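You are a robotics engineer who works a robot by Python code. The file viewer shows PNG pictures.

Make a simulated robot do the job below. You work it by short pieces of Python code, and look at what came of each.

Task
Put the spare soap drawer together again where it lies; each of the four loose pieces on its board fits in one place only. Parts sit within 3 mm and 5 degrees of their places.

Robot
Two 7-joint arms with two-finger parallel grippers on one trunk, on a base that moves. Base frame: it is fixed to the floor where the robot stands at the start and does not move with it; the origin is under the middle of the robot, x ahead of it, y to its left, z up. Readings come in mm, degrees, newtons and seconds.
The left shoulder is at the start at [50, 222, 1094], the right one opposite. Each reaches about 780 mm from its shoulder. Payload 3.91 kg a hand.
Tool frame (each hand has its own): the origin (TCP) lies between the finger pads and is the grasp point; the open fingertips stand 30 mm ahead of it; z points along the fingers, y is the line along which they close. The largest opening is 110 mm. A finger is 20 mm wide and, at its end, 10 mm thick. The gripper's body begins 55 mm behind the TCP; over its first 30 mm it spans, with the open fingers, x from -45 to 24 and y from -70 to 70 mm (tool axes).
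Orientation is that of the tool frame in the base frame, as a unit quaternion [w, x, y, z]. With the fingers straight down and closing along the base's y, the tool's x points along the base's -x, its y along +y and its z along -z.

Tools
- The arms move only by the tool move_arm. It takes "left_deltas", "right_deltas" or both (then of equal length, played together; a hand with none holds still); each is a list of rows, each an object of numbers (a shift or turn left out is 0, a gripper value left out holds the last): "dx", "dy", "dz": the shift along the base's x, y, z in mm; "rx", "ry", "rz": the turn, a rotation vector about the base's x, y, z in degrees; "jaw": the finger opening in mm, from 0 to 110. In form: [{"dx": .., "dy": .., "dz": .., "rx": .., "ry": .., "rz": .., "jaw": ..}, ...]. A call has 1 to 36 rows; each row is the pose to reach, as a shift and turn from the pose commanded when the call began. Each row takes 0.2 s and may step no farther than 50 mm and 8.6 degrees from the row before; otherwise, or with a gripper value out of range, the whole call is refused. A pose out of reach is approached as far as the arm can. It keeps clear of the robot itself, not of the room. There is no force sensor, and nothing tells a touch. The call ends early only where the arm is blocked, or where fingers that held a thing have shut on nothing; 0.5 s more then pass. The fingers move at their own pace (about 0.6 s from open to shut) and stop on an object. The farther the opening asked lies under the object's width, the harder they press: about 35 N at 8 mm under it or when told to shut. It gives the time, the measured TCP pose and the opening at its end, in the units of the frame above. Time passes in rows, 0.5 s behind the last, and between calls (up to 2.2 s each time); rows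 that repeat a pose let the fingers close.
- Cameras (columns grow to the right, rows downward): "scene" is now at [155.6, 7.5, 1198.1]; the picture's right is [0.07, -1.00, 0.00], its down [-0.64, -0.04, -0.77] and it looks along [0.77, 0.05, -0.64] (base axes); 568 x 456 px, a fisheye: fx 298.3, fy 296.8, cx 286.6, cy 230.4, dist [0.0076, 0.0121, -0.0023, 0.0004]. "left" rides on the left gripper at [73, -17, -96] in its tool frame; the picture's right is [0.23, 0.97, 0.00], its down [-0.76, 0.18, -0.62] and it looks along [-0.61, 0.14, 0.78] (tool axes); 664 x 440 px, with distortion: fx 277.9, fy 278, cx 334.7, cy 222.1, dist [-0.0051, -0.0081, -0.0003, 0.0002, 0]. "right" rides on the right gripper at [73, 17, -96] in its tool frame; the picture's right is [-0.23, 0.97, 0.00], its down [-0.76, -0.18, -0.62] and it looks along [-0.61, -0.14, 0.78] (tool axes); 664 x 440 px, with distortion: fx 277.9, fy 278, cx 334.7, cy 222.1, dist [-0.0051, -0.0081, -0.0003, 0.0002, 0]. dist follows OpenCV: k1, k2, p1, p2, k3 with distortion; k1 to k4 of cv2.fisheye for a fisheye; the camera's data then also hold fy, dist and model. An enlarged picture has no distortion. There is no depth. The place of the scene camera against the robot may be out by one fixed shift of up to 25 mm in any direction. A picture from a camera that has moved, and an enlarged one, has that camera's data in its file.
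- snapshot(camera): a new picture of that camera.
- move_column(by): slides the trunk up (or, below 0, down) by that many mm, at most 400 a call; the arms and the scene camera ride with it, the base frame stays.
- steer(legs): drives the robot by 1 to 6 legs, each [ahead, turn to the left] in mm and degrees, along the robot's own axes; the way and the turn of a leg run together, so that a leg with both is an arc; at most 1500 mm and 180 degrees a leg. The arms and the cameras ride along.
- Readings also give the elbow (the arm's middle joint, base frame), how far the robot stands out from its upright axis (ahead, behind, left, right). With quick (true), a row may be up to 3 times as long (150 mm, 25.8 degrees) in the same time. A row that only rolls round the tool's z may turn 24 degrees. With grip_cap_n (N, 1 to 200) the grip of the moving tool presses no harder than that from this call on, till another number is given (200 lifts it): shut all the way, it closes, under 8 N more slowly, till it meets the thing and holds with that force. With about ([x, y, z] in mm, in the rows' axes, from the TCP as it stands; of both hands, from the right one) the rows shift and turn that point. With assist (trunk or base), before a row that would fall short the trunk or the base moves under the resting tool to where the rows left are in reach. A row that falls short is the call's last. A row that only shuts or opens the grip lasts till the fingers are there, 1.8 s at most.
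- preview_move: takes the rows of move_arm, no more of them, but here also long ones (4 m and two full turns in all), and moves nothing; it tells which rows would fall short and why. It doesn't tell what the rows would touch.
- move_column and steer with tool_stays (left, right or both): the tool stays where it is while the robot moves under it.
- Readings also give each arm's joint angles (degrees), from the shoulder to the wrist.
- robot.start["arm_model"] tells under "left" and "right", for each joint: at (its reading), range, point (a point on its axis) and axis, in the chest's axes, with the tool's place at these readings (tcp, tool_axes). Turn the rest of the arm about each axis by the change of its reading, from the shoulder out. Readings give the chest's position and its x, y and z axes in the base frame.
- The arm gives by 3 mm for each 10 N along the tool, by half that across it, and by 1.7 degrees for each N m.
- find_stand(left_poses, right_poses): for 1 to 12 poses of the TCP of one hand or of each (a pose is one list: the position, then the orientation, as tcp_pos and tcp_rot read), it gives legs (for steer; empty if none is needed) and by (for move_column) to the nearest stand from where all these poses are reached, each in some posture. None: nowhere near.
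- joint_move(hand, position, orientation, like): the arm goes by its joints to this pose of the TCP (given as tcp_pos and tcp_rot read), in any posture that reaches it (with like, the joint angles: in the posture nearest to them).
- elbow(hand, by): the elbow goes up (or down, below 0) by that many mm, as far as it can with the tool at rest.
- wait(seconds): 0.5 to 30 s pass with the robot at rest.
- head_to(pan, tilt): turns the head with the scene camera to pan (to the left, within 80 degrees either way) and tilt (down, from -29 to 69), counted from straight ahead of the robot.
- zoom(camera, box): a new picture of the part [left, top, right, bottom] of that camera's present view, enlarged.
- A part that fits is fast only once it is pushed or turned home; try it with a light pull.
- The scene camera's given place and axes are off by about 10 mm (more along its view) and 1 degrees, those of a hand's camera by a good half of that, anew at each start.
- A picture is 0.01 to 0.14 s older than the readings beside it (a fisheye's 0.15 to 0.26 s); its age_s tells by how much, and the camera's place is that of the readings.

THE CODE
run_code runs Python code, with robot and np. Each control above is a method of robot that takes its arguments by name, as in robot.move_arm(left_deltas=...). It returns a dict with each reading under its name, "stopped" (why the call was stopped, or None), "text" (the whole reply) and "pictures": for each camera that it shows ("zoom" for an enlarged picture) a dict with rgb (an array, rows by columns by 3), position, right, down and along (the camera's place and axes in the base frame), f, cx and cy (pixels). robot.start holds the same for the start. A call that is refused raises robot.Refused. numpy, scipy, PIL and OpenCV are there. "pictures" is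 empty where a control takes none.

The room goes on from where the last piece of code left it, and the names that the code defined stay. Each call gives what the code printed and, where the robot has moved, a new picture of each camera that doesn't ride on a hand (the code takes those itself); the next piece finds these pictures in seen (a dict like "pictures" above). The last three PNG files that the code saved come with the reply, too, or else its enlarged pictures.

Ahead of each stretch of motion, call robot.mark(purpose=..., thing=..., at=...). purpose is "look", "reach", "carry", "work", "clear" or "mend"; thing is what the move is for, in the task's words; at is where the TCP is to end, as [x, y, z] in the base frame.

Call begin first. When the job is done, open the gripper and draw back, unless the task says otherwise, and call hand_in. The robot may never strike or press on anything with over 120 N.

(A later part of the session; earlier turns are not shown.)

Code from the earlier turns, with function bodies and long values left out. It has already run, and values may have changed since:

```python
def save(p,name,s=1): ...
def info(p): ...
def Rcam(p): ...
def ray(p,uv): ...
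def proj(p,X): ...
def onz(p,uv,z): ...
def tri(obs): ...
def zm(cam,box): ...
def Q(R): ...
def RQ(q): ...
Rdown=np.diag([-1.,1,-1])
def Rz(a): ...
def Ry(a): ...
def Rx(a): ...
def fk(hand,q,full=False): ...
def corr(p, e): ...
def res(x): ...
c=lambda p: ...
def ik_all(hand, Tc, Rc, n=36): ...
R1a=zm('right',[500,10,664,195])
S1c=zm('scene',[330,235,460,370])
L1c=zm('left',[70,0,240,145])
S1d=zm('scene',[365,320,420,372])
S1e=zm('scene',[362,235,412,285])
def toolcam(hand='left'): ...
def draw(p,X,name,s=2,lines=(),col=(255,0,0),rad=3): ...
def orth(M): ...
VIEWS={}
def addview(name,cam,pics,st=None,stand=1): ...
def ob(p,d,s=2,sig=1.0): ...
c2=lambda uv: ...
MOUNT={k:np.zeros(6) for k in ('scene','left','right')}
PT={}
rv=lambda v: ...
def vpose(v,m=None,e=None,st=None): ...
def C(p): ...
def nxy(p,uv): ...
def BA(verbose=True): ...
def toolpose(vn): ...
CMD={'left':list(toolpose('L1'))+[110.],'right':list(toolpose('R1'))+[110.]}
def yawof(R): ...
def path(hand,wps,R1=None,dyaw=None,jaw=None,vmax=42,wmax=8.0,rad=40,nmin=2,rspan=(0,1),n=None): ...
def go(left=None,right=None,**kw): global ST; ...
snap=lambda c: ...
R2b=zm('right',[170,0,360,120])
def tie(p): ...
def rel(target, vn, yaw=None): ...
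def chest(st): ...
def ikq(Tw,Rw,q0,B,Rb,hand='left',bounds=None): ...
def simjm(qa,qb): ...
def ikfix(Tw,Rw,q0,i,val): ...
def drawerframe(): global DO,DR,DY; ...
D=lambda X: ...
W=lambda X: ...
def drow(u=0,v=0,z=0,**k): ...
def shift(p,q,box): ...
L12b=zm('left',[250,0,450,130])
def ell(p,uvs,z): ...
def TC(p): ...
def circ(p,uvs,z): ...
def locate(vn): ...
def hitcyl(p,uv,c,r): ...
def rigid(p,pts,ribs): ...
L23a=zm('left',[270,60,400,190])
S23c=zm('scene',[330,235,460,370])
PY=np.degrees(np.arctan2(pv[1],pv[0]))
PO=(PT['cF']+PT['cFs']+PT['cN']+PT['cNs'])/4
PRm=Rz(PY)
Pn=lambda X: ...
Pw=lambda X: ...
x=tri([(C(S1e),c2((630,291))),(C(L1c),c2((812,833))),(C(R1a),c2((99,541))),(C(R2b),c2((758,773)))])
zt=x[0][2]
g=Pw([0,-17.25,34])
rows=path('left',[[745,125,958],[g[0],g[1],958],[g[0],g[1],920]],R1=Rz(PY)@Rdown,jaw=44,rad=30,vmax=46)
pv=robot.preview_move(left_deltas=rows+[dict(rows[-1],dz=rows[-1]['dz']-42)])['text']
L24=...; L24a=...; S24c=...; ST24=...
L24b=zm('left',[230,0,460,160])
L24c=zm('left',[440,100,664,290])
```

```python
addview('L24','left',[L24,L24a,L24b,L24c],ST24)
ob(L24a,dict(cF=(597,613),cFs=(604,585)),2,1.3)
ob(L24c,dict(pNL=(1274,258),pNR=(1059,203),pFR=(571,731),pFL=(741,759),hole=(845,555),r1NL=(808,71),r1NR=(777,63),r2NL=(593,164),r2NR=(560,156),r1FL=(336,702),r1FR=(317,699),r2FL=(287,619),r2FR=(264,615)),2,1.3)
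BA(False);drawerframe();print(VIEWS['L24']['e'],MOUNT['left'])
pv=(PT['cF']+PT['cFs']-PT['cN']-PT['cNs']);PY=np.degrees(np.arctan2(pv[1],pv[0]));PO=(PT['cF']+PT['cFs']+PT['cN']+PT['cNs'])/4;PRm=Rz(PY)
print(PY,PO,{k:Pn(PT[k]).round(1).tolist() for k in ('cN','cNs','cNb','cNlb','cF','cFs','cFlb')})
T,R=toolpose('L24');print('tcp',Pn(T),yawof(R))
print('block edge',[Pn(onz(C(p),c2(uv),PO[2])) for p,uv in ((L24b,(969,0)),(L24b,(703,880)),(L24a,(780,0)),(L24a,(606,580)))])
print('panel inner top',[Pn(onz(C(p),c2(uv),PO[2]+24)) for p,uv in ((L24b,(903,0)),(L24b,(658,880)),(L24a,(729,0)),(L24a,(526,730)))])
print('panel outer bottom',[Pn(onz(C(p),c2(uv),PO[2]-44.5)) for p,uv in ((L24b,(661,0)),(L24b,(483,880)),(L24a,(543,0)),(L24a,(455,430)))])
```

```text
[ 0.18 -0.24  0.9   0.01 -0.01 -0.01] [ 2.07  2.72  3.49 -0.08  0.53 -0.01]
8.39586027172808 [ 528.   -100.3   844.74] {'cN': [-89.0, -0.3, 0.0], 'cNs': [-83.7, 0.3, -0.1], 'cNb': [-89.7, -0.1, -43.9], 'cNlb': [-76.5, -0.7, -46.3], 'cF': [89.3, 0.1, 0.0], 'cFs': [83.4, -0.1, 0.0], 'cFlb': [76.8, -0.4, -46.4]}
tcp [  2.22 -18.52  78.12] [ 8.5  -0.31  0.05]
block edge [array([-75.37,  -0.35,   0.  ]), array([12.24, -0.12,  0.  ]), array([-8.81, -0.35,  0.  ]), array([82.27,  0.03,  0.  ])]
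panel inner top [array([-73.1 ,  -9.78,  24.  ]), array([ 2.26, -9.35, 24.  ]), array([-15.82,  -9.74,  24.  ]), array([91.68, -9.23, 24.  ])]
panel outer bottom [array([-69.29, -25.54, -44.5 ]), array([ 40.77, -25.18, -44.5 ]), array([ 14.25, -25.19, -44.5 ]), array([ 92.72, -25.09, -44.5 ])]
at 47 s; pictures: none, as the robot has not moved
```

```python
d=Pw([0,-17.4,34])-T
rows=path('left',[CMD['left'][0]+d],R1=Rz(8.5)@Rdown,jaw=30,vmax=20)
rows.append(dict(rows[-1],jaw=0))
robot.mark(purpose='reach',thing='front panel',at=Pw([0,-17.4,34]).tolist())
ST25=go(rows)
L25=snap('left');L25a=zm('left',[240,130,440,290]);L25b=zm('left',[230,0,460,160]);L25c=zm('left',[440,100,664,310]);S25c=zm('scene',[330,235,460,370])
save(L25a,'L25a.png',2);save(L25c,'L25c.png',2);save(S25c,'S25c.png',2)
print('panel moved?',shift(S24c,S25c,(180,400,320,500)),shift(S24c,S25c,(150,60,180,140)),'table corner',shift(S24c,S25c,(330,480,400,540)))
```

```text
left cmd [ 528.6  -116.76  875.88] [8.5 0.  0. ] meas [530.1, -117.0, 877.7] [ 8.49 -0.34 -0.03] w 15.0 
  q [67.9, 12.3, -84.7, 93.7, -111.7, 91.8, -78.8] elbow [520.4, 167.6, 1063.9]
t 49.2 stopped None chest [149.4, -17.2, 1174.6] []
panel moved? (-2.81, -0.22, 0.99) (20.21, 20.23, 0.64) table corner (-0.12, 0.45, 0.99)
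at 49 s; pictures: scene, L25a.png, L25c.png, S25c.png
```

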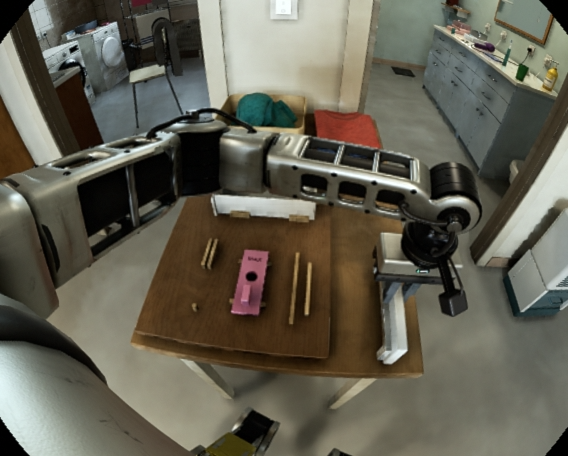

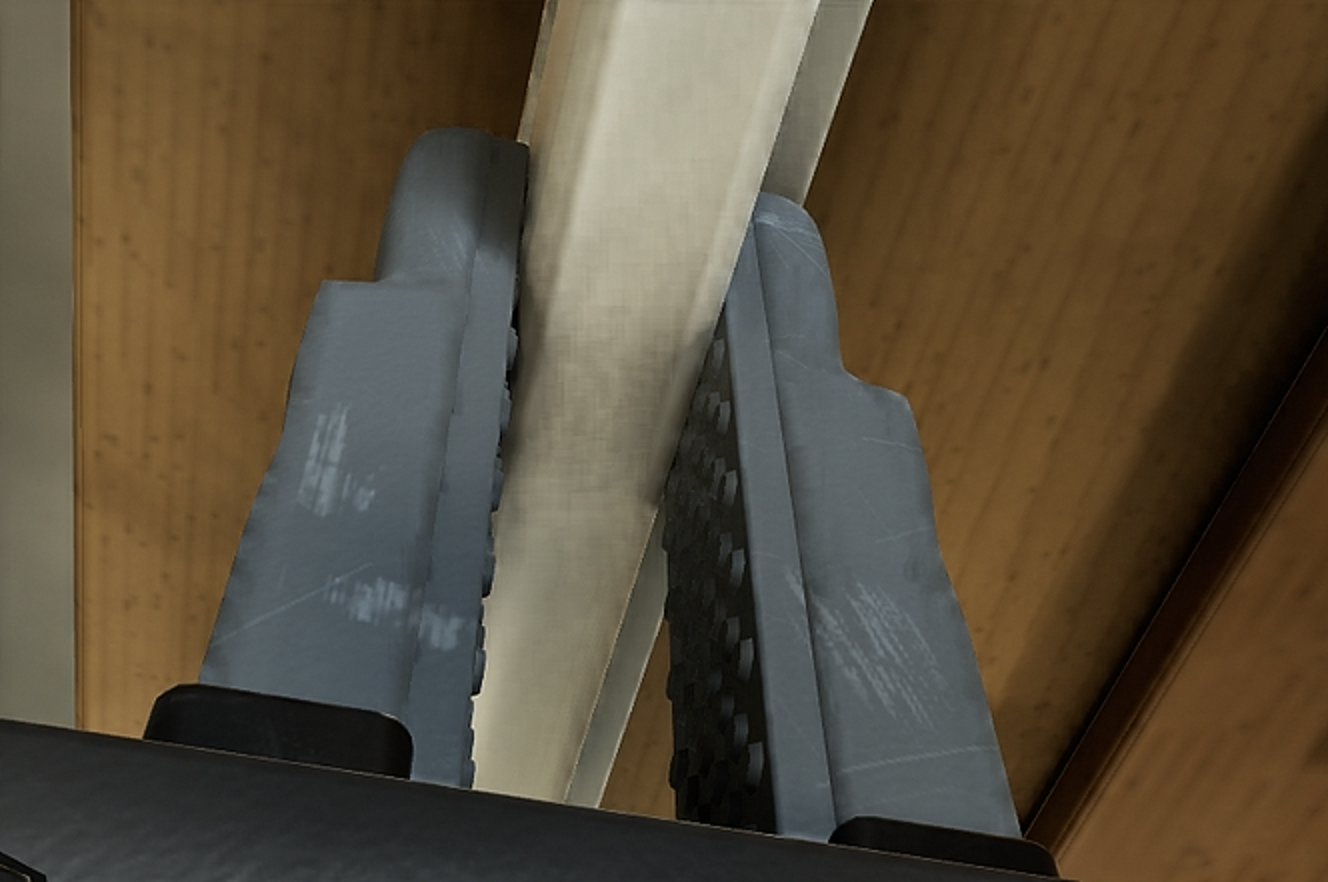

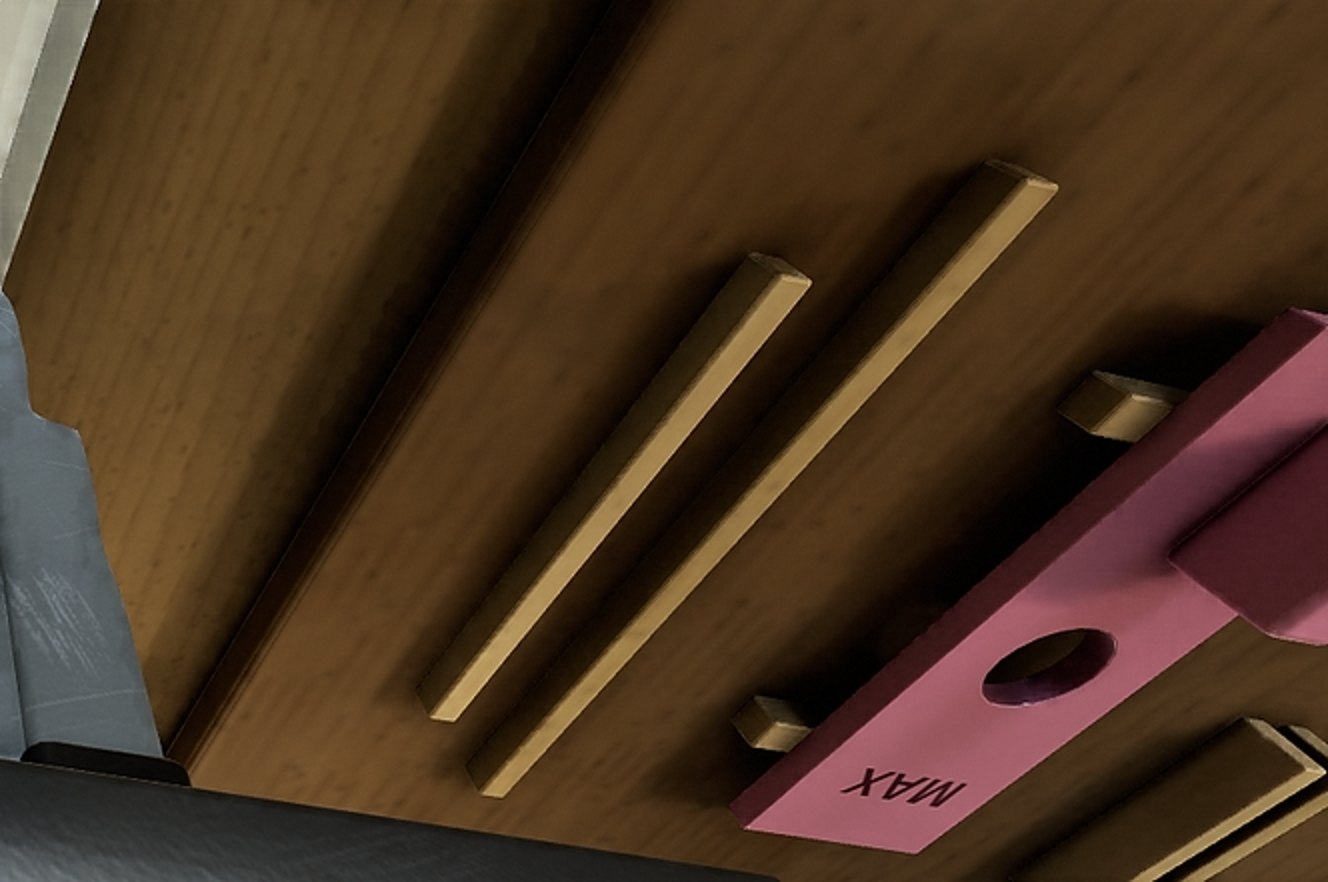

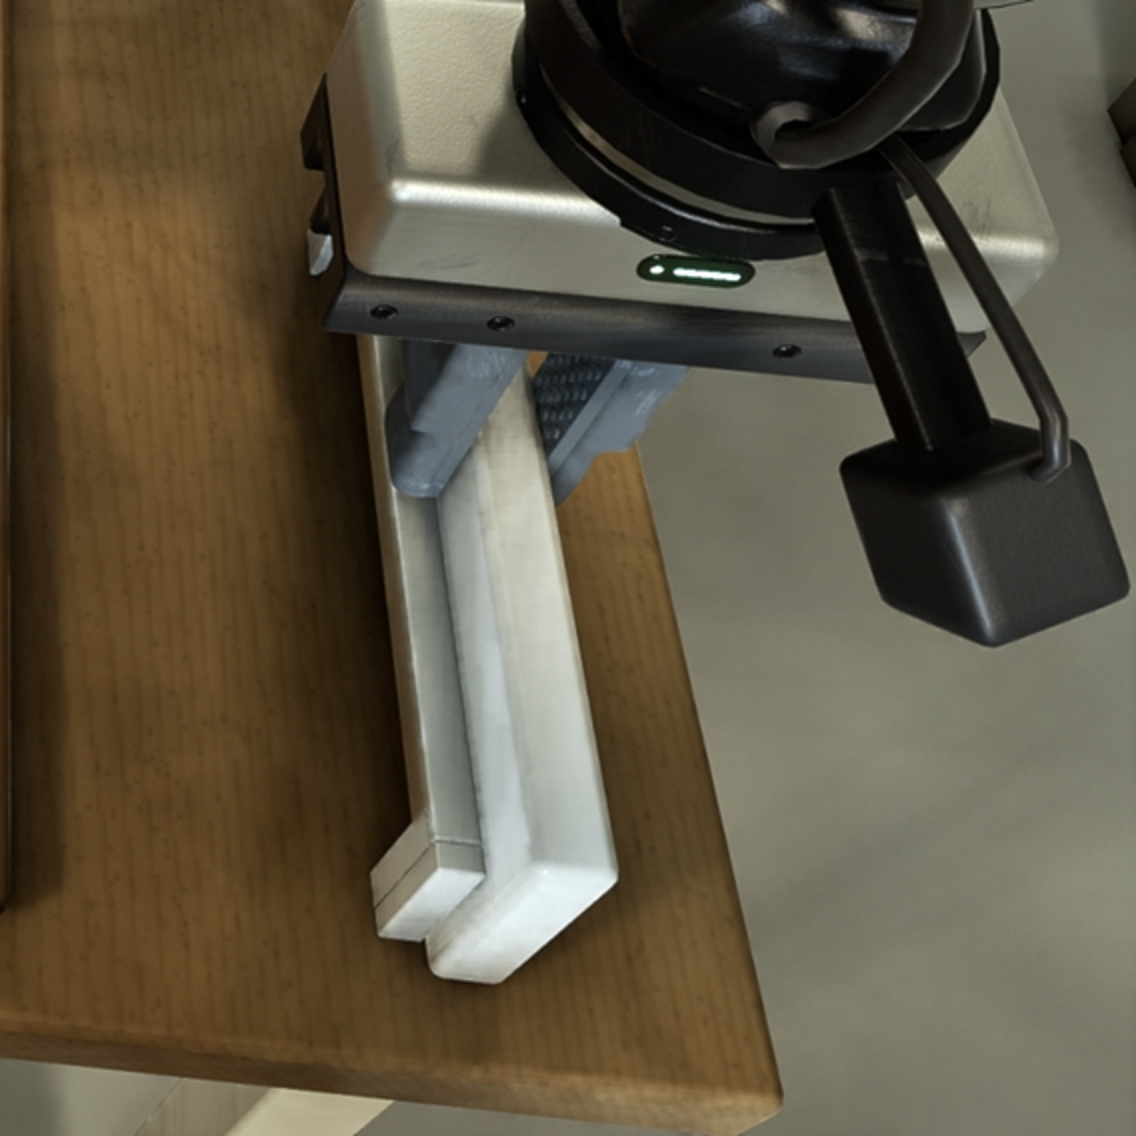

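```python
addview('L25','left',[L25,L25a,L25b,L25c],ST25)
ob(L25c,dict(pFR=(745,829),pFL=(917,854),hole=(1050,667),r1NL=(1058,187),r1NR=(1027,178),r2NL=(813,283),r2NR=(778,274),r1FL=(502,798),r1FR=(481,794),r2FL=(455,722),r2FR=(430,718)),2,1.3)
locate('L25');T,R=toolpose('L25');print(Pn(T),yawof(R))
PtR=R.T@PRm;PtO=R.T@(PO-T);print(PtO,PtR)
print('block edge in tool',[onz(TC(L25a),c2(uv),PtO[2]) for uv in ((872,0),(806,205),(660,630),(600,805))])
tgt=W([0,208.8,6+46.3+PtO[2]])+DR@np.array([-PtO[0],0,0]);print(tgt)
P0=CMD['left'][0]
rows=path('left',[P0+[0,0,85],[600,20,995],np.r_[tgt[:2],995],tgt],dyaw=DY+180-8.5,R1=Rz(DY+180)@Rdown,rad=45,wmax=8.45,rspan=(0.05,0.97))
print(len(rows));print(np.array([[r_[k] for k in ('dx','dy','dz','rz')] for r_ in rows])+np.r_[P0,0])
print(robot.preview_move(left_deltas=rows+[dict(rows[-1],dz=rows[-1]['dz']-60)])['text'])
```

```text
L25 e [ 0.07  0.03 -0.43 -0.03  0.03 -0.03] res {'pFR': [-0.3, -0.4], 'pFL': [-0.3, -0.2], 'hole': [-0.2, -0.0], 'r1NL': [0.7, 0.2], 'r1NR': [-0.3, 0.4], 'r2NL': [0.2, -0.2], 'r2NR': [0.4, 0.3], 'r1FL': [0.1, -0.4], 'r1FR': [-0.4, -0.0], 'r2FL': [-0.3, -0.2], 'r2FR': [0.0, 0.0]}
[ -0.52 -16.84  31.97] [ 8.47 -0.27 -0.  ]
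[-0.39 16.84 31.97] [[-1. -0. -0.]
 [-0.  1. -0.]
 [ 0. -0. -1.]]
block edge in tool [array([28.63, 17.09, 31.97]), array([ 9.14, 17.41, 31.97]), array([-45.63,  17.28,  31.97]), array([-76.51,  17.23,  31.97])]
[731.4  266.28 947.66]
26
[[ 528.6  -116.76  881.56    0.  ]
 [ 528.6  -116.76  898.58    0.  ]
 [ 528.67 -116.63  921.27    6.55]
 [ 530.94 -112.27  943.24   14.74]
 [ 537.63  -99.45  960.36   22.93]
 [ 547.16  -81.2   969.58   31.12]
 [ 557.4   -61.6   974.64   39.31]
 [ 567.65  -41.96  979.54   47.5 ]
 [ 577.91  -22.31  984.44   55.69]
 [ 588.22   -2.6   988.91   63.88]
 [ 598.67   17.27  992.19   72.07]
 [ 609.24   37.25  994.21   80.26]
 [ 619.89   57.27  994.97   88.45]
 [ 630.57   77.29  995.     96.63]
 [ 641.25   97.31  995.    104.82]
 [ 651.94  117.34  995.    113.01]
 [ 662.62  137.36  995.    121.2 ]
 [ 673.3   157.38  995.    129.39]
 [ 683.98  177.4   995.    137.58]
 [ 694.67  197.42  995.    145.77]
 [ 705.35  217.45  995.    153.96]
 [ 716.02  237.45  994.43  162.15]
 [ 726.29  256.69  988.78  170.34]
 [ 731.4   266.28  970.35  178.53]
 [ 731.4   266.28  953.33 -179.18]
 [ 731.4   266.28  947.66 -179.18]]
left hand would fall short: row 25, 26, 27 (row 25: joint 7 at its end (1 is at the shoulder); short by 8.0 mm and 150.0 degrees; another posture of the arm reaches the last pose; with assist the robot looks for a place from which the rows are in reach)
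at 49 s; pictures: scene
```

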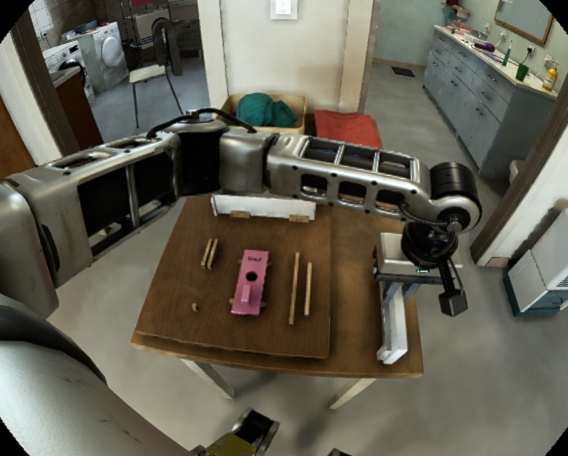

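```python
def unwrap(rows):
    prev=np.zeros(3)
    for r_ in rows:
        w=np.array([r_['rx'],r_['ry'],r_['rz']]);n=np.linalg.norm(w)
        if n>90:
            w2=w*(n-360)/n
            if np.linalg.norm(w2-prev)<np.linalg.norm(w-prev): w=w2
        r_['rx'],r_['ry'],r_['rz']=map(float,w);prev=w
    return rows
rows=unwrap(path('left',[P0+[0,0,85],[600,20,995],np.r_[tgt[:2],995],tgt],dyaw=DY+180-8.5,R1=Rz(DY+180)@Rdown,rad=45,wmax=8.55,rspan=(0.04,0.96)))
pv=robot.preview_move(left_deltas=rows+[dict(rows[-1],dz=rows[-1]['dz']-60)])['text'];print(len(rows),pv)
if 'every row' in pv:
    robot.mark(purpose='carry',thing='front panel',at=W([0,208.8,36]).tolist())
    ST26=go(rows)
    L26=snap('left');L26a=zm('left',[240,130,440,290]);S26a=zm('scene',[165,105,285,225]);R26a=zm('right',[340,25,480,150])
    save(L26,'L26.png',2);save(S26a,'S26a.png',2);save(R26a,'R26a.png',2)
```

```text
25 every row is in reach
left cmd [731.4  266.28 947.66] [-170.68    0.      0.  ] meas [733.2, 267.1, 949.5] [-170.71    0.01   -0.11] w 15.0 
  q [72.6, 56.5, -69.1, 73.6, -100.9, 93.3, 37.0] elbow [467.3, 380.5, 1128.4]
t 54.7 stopped None chest [149.1, -16.9, 1173.3] []
at 55 s; pictures: scene, L26.png, S26a.png, R26a.png
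```

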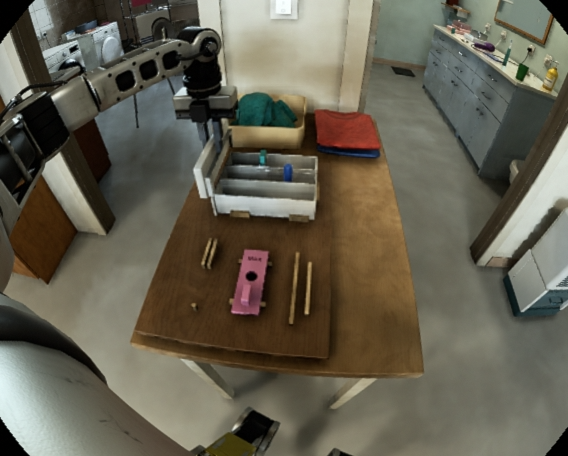

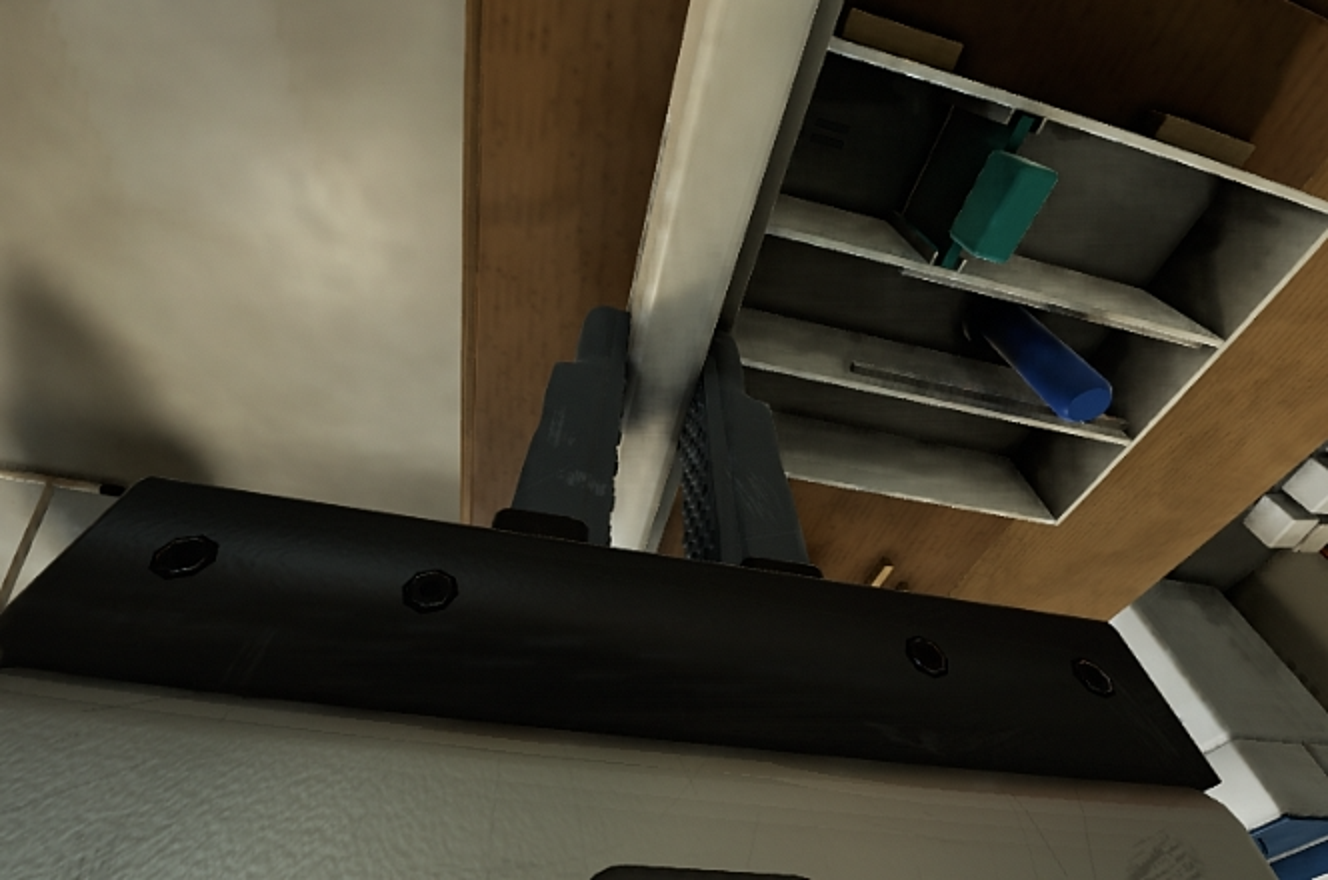

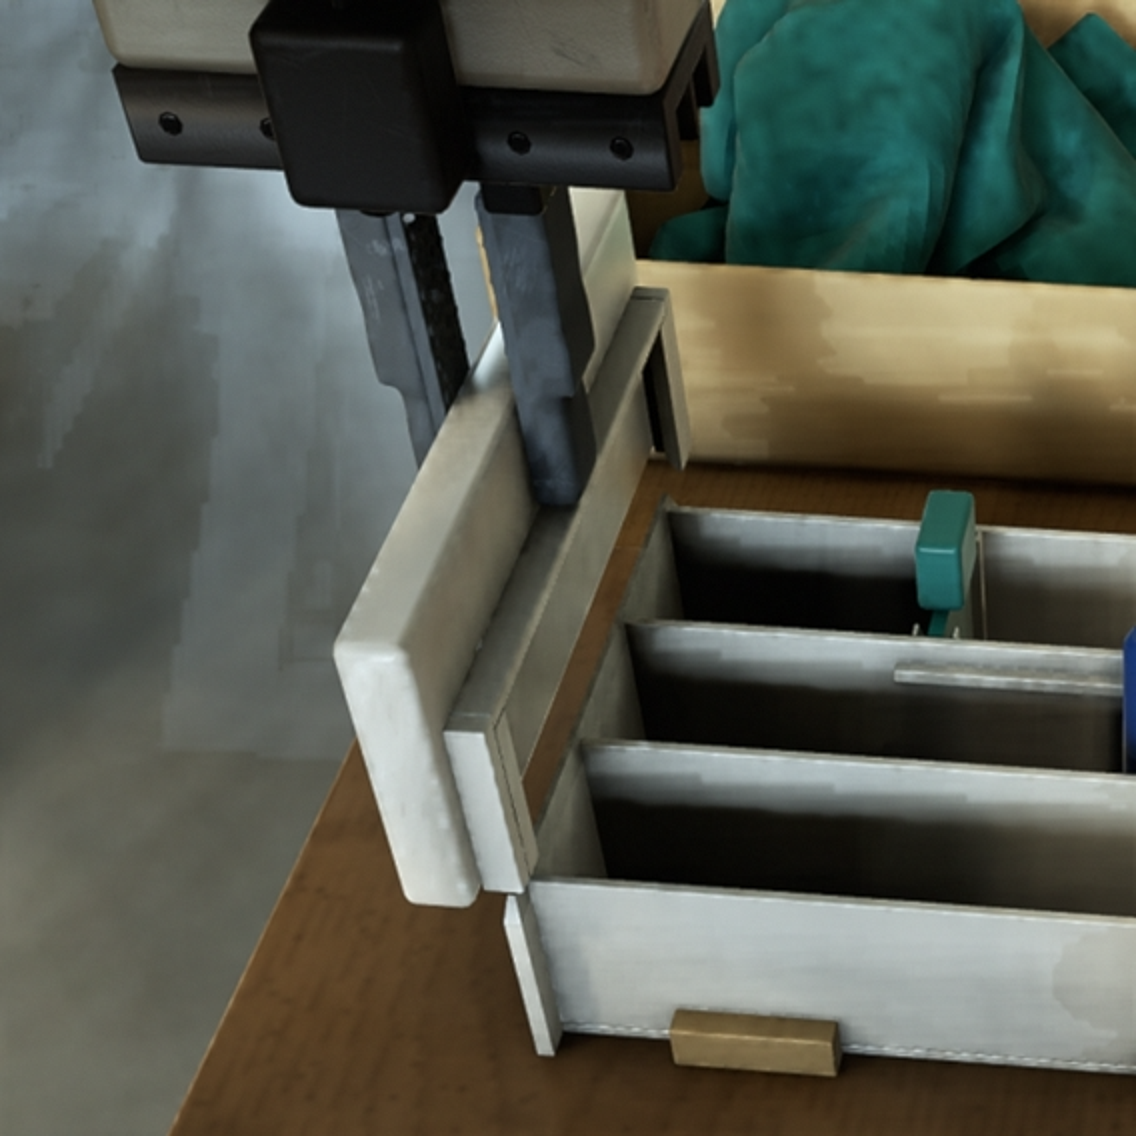

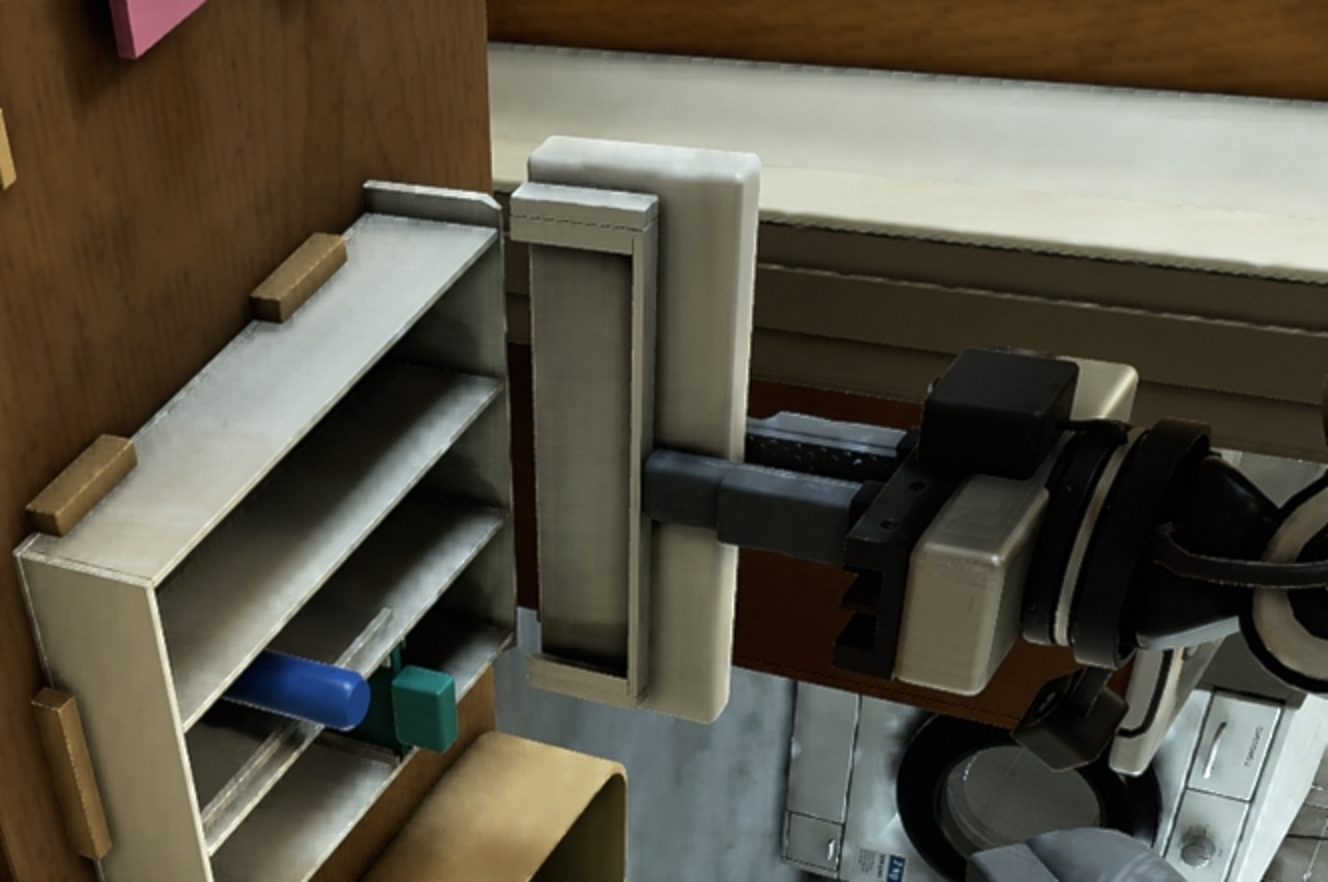

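```python
S26n=zm('scene',[195,172,245,222]);S26f=zm('scene',[212,127,262,177]);L26b=zm('left',[360,0,664,275])
save(S26n,'S26n.png',2);save(S26f,'S26f.png',2);save(L26b,'L26b.png',2)
```

```text
at 55 s; pictures: S26n.png, S26f.png, L26b.png
```

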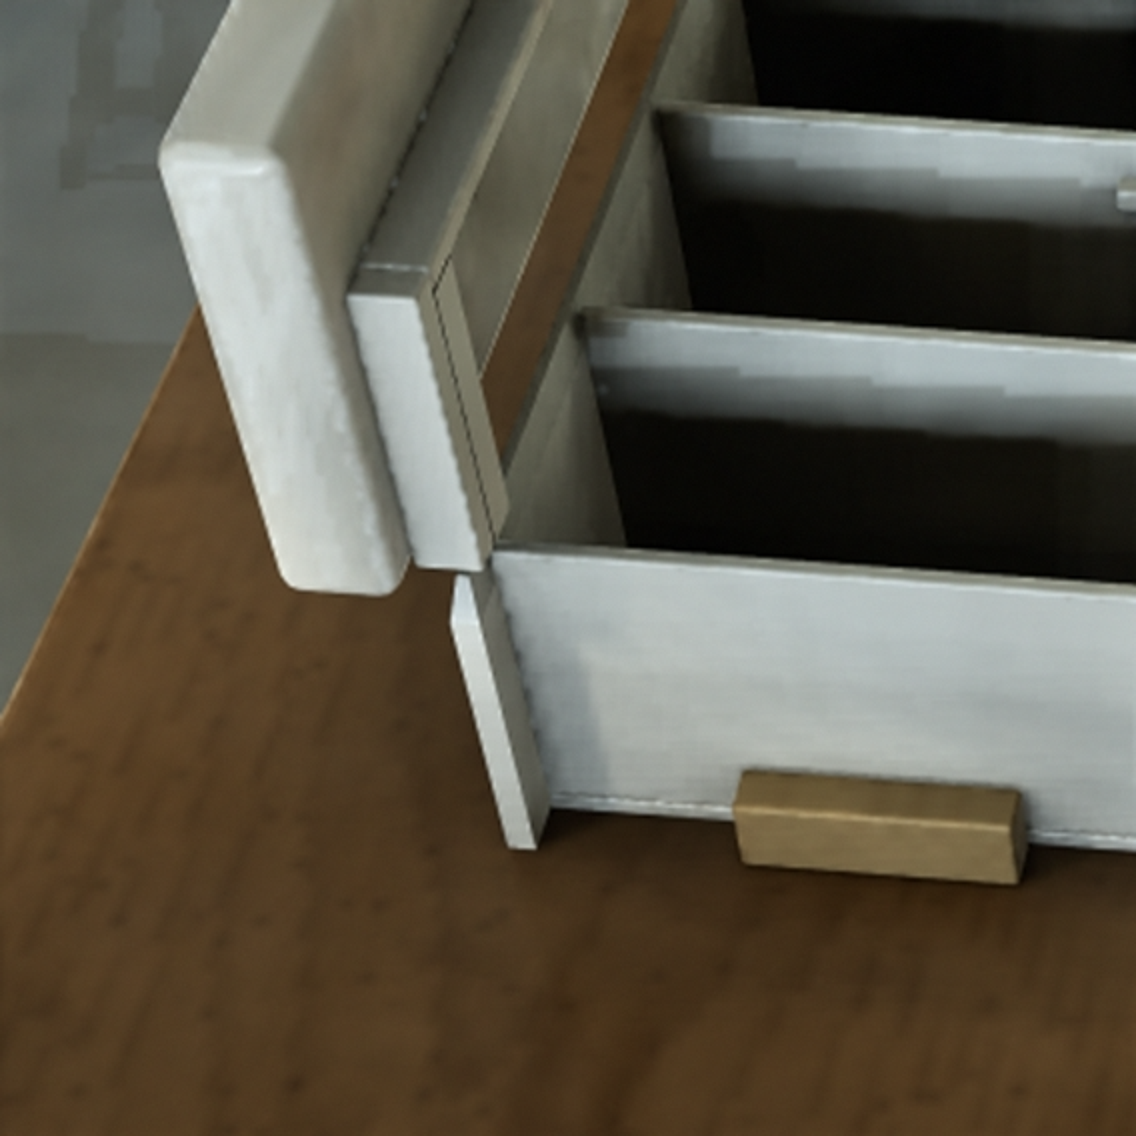

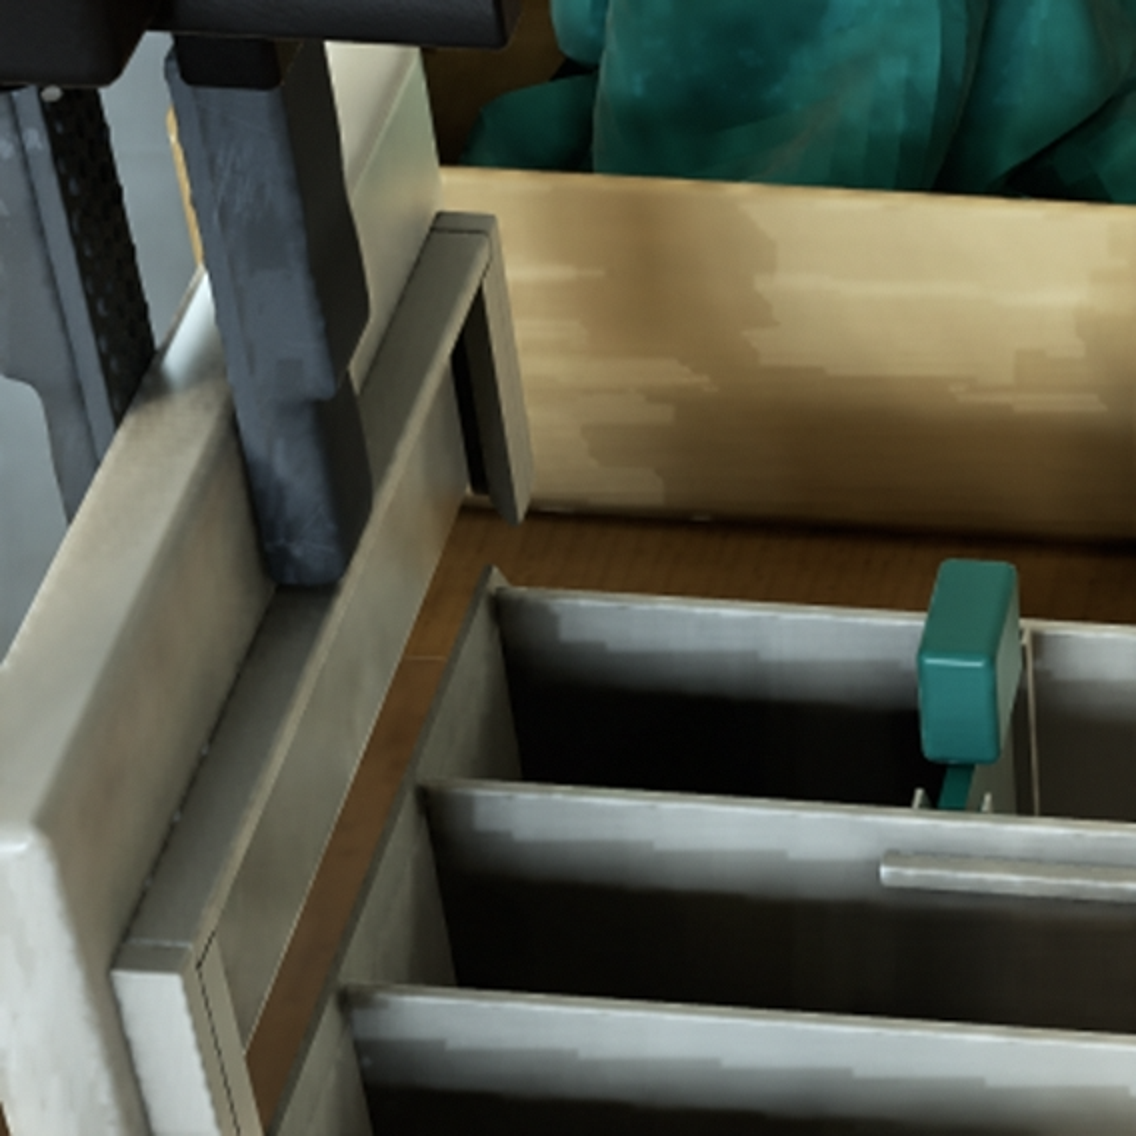

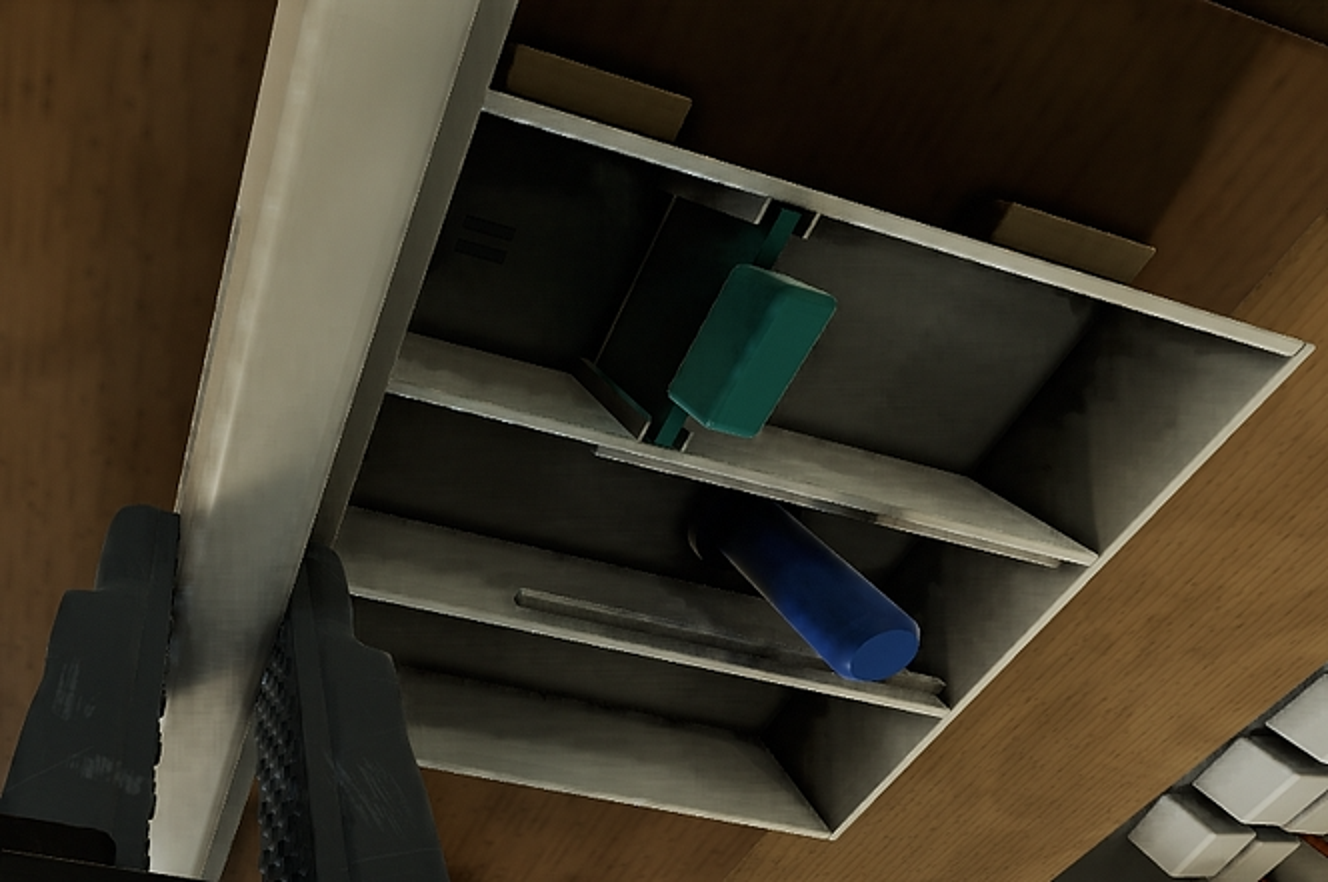

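```python
R26n=zm('right',[355,42,425,88]);R26f=zm('right',[355,88,425,134]);L26c=zm('left',[230,0,460,160])
save(R26n,'R26n.png',2);save(R26f,'R26f.png',2);save(np.vstack([np.hstack([L25b['rgb'],L26c['rgb']]),np.hstack([L25a['rgb'],L26a['rgb']])]),'x.png',1)
```

```text
at 55 s; pictures: R26n.png, R26f.png, x.png
```

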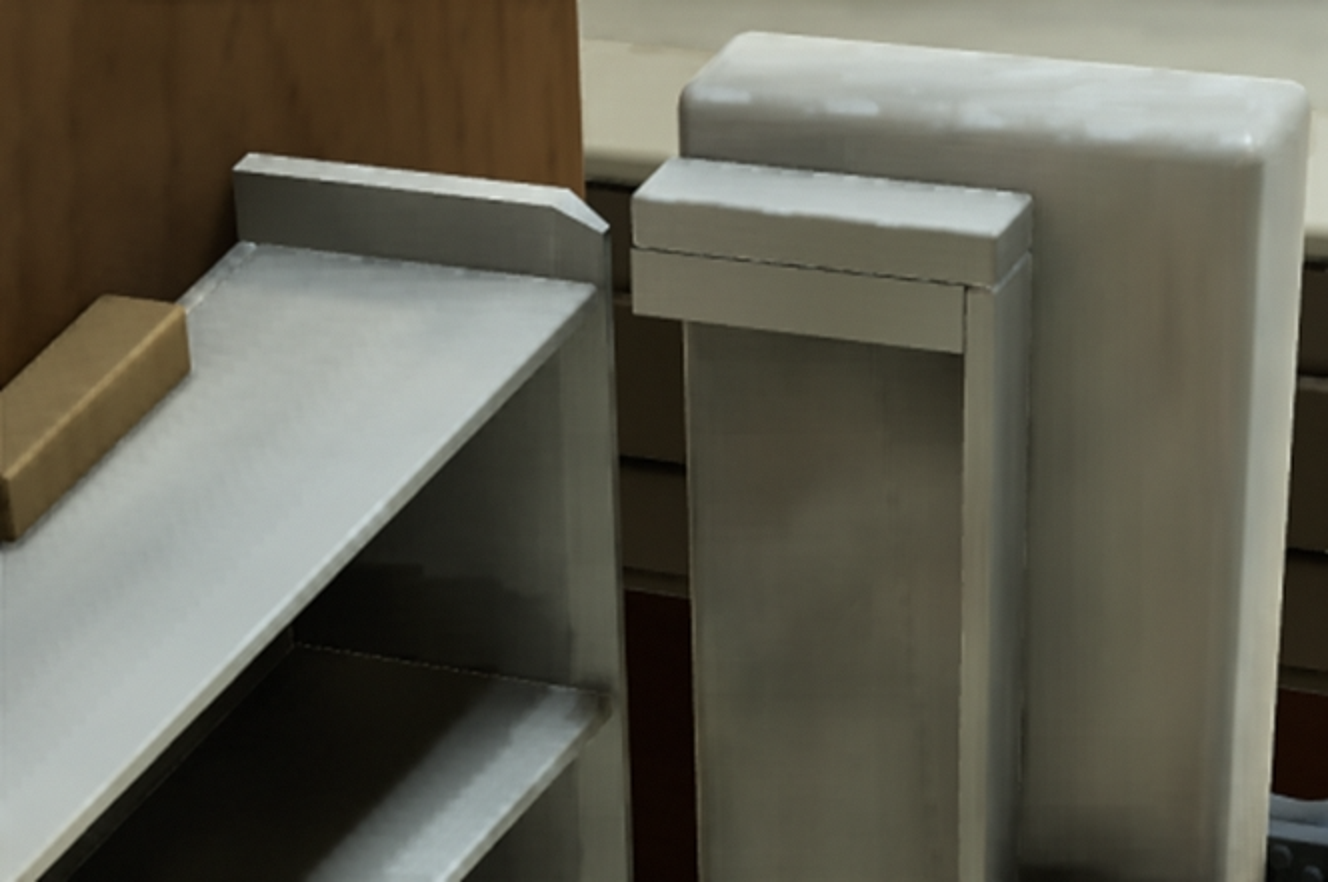

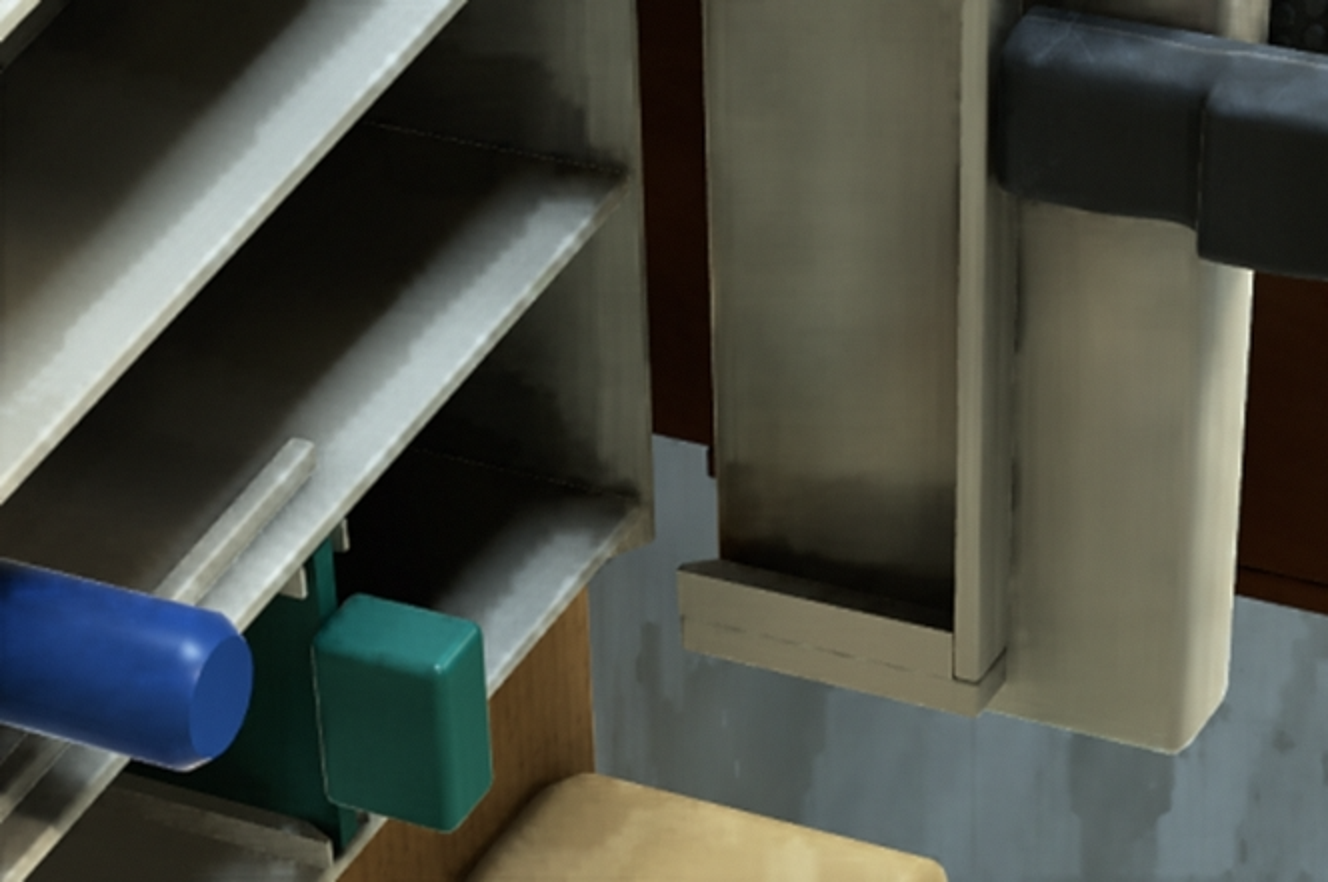

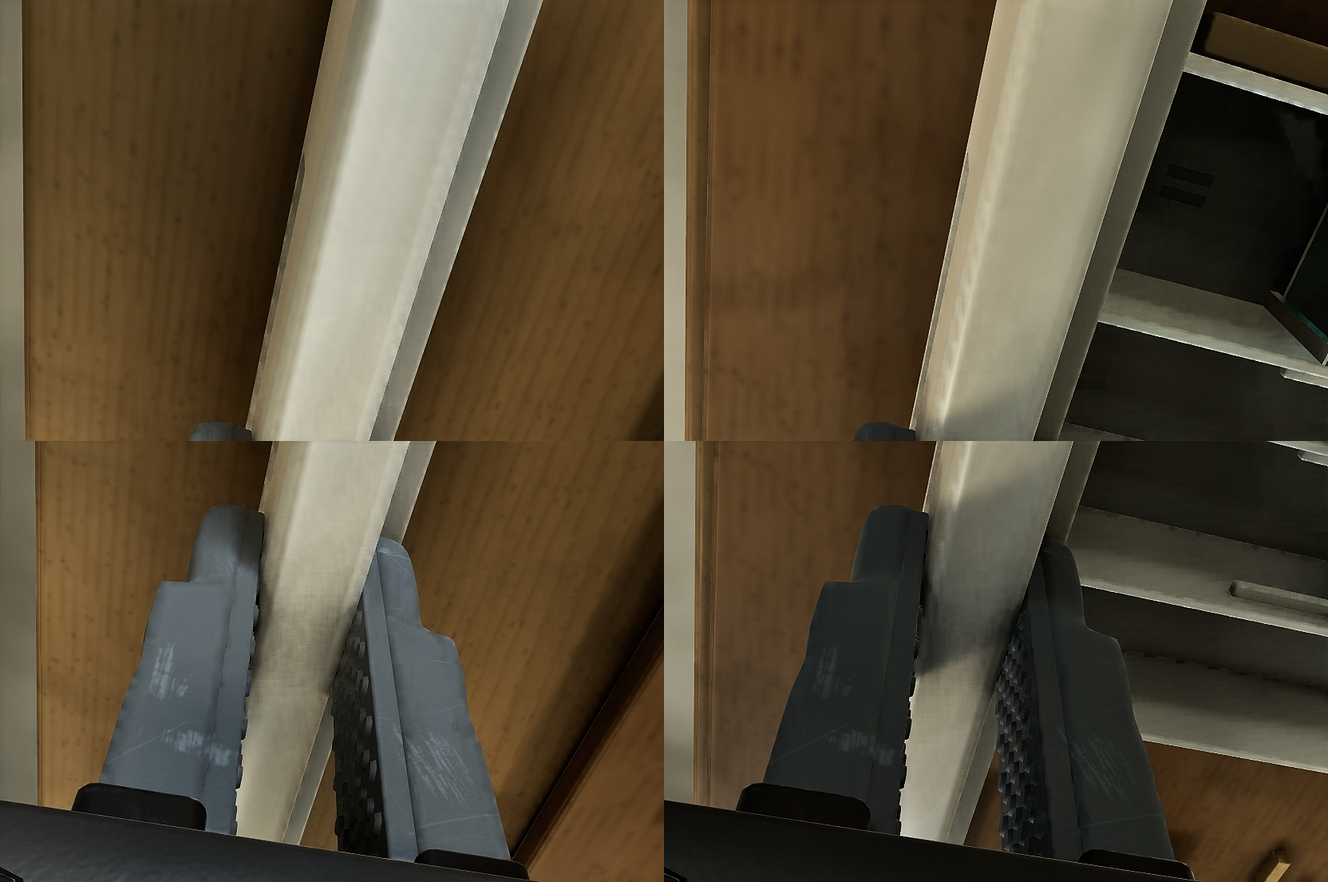

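```python
addview('L26','left',[L26,L26a,L26b,L26c],ST26);addview('S26','scene',[S26a,S26n,S26f]);addview('R26','right',[R26a,R26n,R26f],ST26)
ob(L26b,dict(dFR=(1316,346),w4R=(1297,350),w3R=(1093,561),w2R=(946,714),dNR=(838,840),ribNL=(647,422),ribNR=(688,434)))
ob(S26n,dict(wbL=(510,848),wbR=(536,850),wsL=(451,624),wsR=(479,625),w1L=(493,543),w2L=(580,309),w3L=(655,104)),2,1.5)
ob(S26f,dict(w4L=(496,591),w3L=(420,783),w2L=(340,987),ribNL=(918,790),ribNR=(989,795)),2,1.5)
ob(R26n,dict(wbL=(247,153),wbR=(233,168),wsL=(569,187),wsR=(555,203),w1L=(595,292),w2L=(609,701)),2,1.5)
ob(R26f,dict(w3L=(624,181),w4L=(639,505),ribNL=(346,550),ribNR=(303,598)),2,1.5)
ob(R26a,dict(dNR=(150,587),w2R=(185,731),w3R=(208,853)))
for v in ('L26','S26','R26'):locate(v)
T,R=toolpose('L26');print('tcp',D(T),yawof(R),DY)
for k,x in dict(near_top=(-89.3-.39,17.25,32),far_top=(89.3-.39,17.25,32),near_bot=(-89.3-.39,17.25,78.3),far_bot=(89.3-.39,17.25,78.3)).items():print(k,D(T+R@np.array(x)))
for k,o in dict(near_top=((S26n,(417,298)),(R26n,(995,236))),near_top_j=((S26n,(346,294)),(R26n,(1033,194))),near_seam=((S26n,(427,270)),(R26n,(992,289))),near_bot=((S26n,(485,572)),(R26n,(631,195))),near_lip=((S26n,(508,509)),(R26n,(632,313))),
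   far_top=((S26f,(495,214)),(R26f,(976,716))),far_seam=((S26f,(488,233)),(R26f,(978,682))),far_lip=((S26f,(521,523)),(R26f,(679,570)))).items():
    x=tri([(C(p),c2(uv)) for p,uv in o]);print(k,D(x[0]),x[1])
def onu(p,uv,u):
    o,d=ray(C(p),c2(uv));o=D(o);d=d@DR;return o+d*(u-o[0])/d[0]
print('lip face',[onu(S26f,uv,78) for uv in ((521,523),(507,521),(487,490),(515,490),(468,375),(497,375))])
print('wing top',D(onz(C(L12b),c2((134,605)),DO[2])),D(onz(C(L12b),c2((108,600)),DO[2])),D(PT['wsL']),D(PT['wsR']))
```

```text
L26 e [ 0.3  -0.94 -0.04 -0.01 -0.01 -0.05] res {'dFR': [-0.5, 0.6], 'w4R': [0.2, 0.0], 'w3R': [0.1, 0.2], 'w2R': [-0.3, 0.2], 'dNR': [-1.2, -0.0], 'ribNL': [0.7, -0.2], 'ribNR': [2.0, -1.1]}
S26 e [ 0.61  1.38 -0.54  0.03  0.01 -0.12] res {'wbL': [-0.6, -0.2], 'wbR': [-0.4, -0.3], 'wsL': [-0.3, -0.2], 'wsR': [-0.2, -0.1], 'w1L': [-0.3, 1.1], 'w2L': [1.8, -0.1], 'w3L': [0.8, -0.2], 'w4L': [-0.6, -0.2], 'ribNL': [0.0, -0.4], 'ribNR': [-0.5, -0.2]}
R26 e [-0.18  0.16 -0.7  -0.    0.04 -0.03] res {'wbL': [0.7, -0.4], 'wbR': [0.2, -0.3], 'wsL': [-0.5, 0.1], 'wsR': [-1.0, 0.3], 'w1L': [-0.1, 1.3], 'w2L': [0.7, 1.4], 'w3L': [0.6, 0.3], 'w4L': [-0.0, 0.8], 'ribNL': [-0.1, -1.2], 'ribNR': [-0.4, -1.1], 'dNR': [-1.4, -0.4], 'w2R': [-0.2, -1.6], 'w3R': [0.7, -0.3]}
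tcp [  2.23 208.75  85.33] [-170.72   -0.01    0.02] 9.321904095504934
near_top [-87.47 191.55  53.35]
far_top [ 91.13 191.43  53.33]
near_bot [-87.48 191.53   7.05]
far_bot [ 91.12 191.42   7.03]
near_top [-86.98 192.05  53.53] [0.4, 0.4]
near_top_j [-87.31 200.85  53.69] [0.4, 0.4]
near_seam [-81.06 192.48  53.08] [0.4, 0.4]
near_bot [-87.15 191.9    7.95] [0.3, 0.3]
near_lip [-73.81 192.38   7.17] [0.2, 0.2]
far_top [ 91.65 192.24  53.87] [0.1, 0.1]
far_seam [ 85.82 191.97  54.17] [0.1, 0.1]
far_lip [ 78.75 191.55   8.73] [0.2, 0.2]
lip face [array([ 78.  , 191.28,   9.51]), array([ 78.  , 193.47,   9.72]), array([ 78.  , 195.89,  15.1 ]), array([ 78.  , 191.43,  15.41]), array([ 78.  , 196.  ,  35.08]), array([ 78.  , 191.49,  35.38])]
wing top [-79.89 198.94   0.  ] [-79.8  197.31   0.  ] [-83.07 200.24  -5.52] [-83.05 196.36  -5.43]
at 55 s; pictures: none, as the robot has not moved
```

```python
robot.mark(purpose='work',thing='front panel',at=W([0,208.7,36]).tolist())
ST27=go([drow(-2.3,-0.1,z) for z in (-1.5,-5,-9,-14,-19)])
print(D(ST27['left_tcp_pos']),D(CMD['left'][0]))
S27a=zm('scene',[165,105,285,225]);R27a=zm('right',[340,25,480,150]);save(S27a,'S27a.png',2);save(R27a,'R27a.png',2)
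```

```text
left cmd [729.15 265.8  928.66] [-170.68    0.      0.  ] meas [730.4, 266.5, 928.5] [-170.71    0.01   -0.11] w 15.0 
  q [70.3, 56.7, -69.5, 73.9, -101.3, 90.6, 37.2] elbow [465.5, 385.3, 1120.5]
t 56.2 stopped None chest [149.1, -16.9, 1173.3] []
[ -0.56 209.18  65.12] [ -1.91 208.7   65.27]
at 56 s; pictures: scene, S27a.png, R27a.png
```

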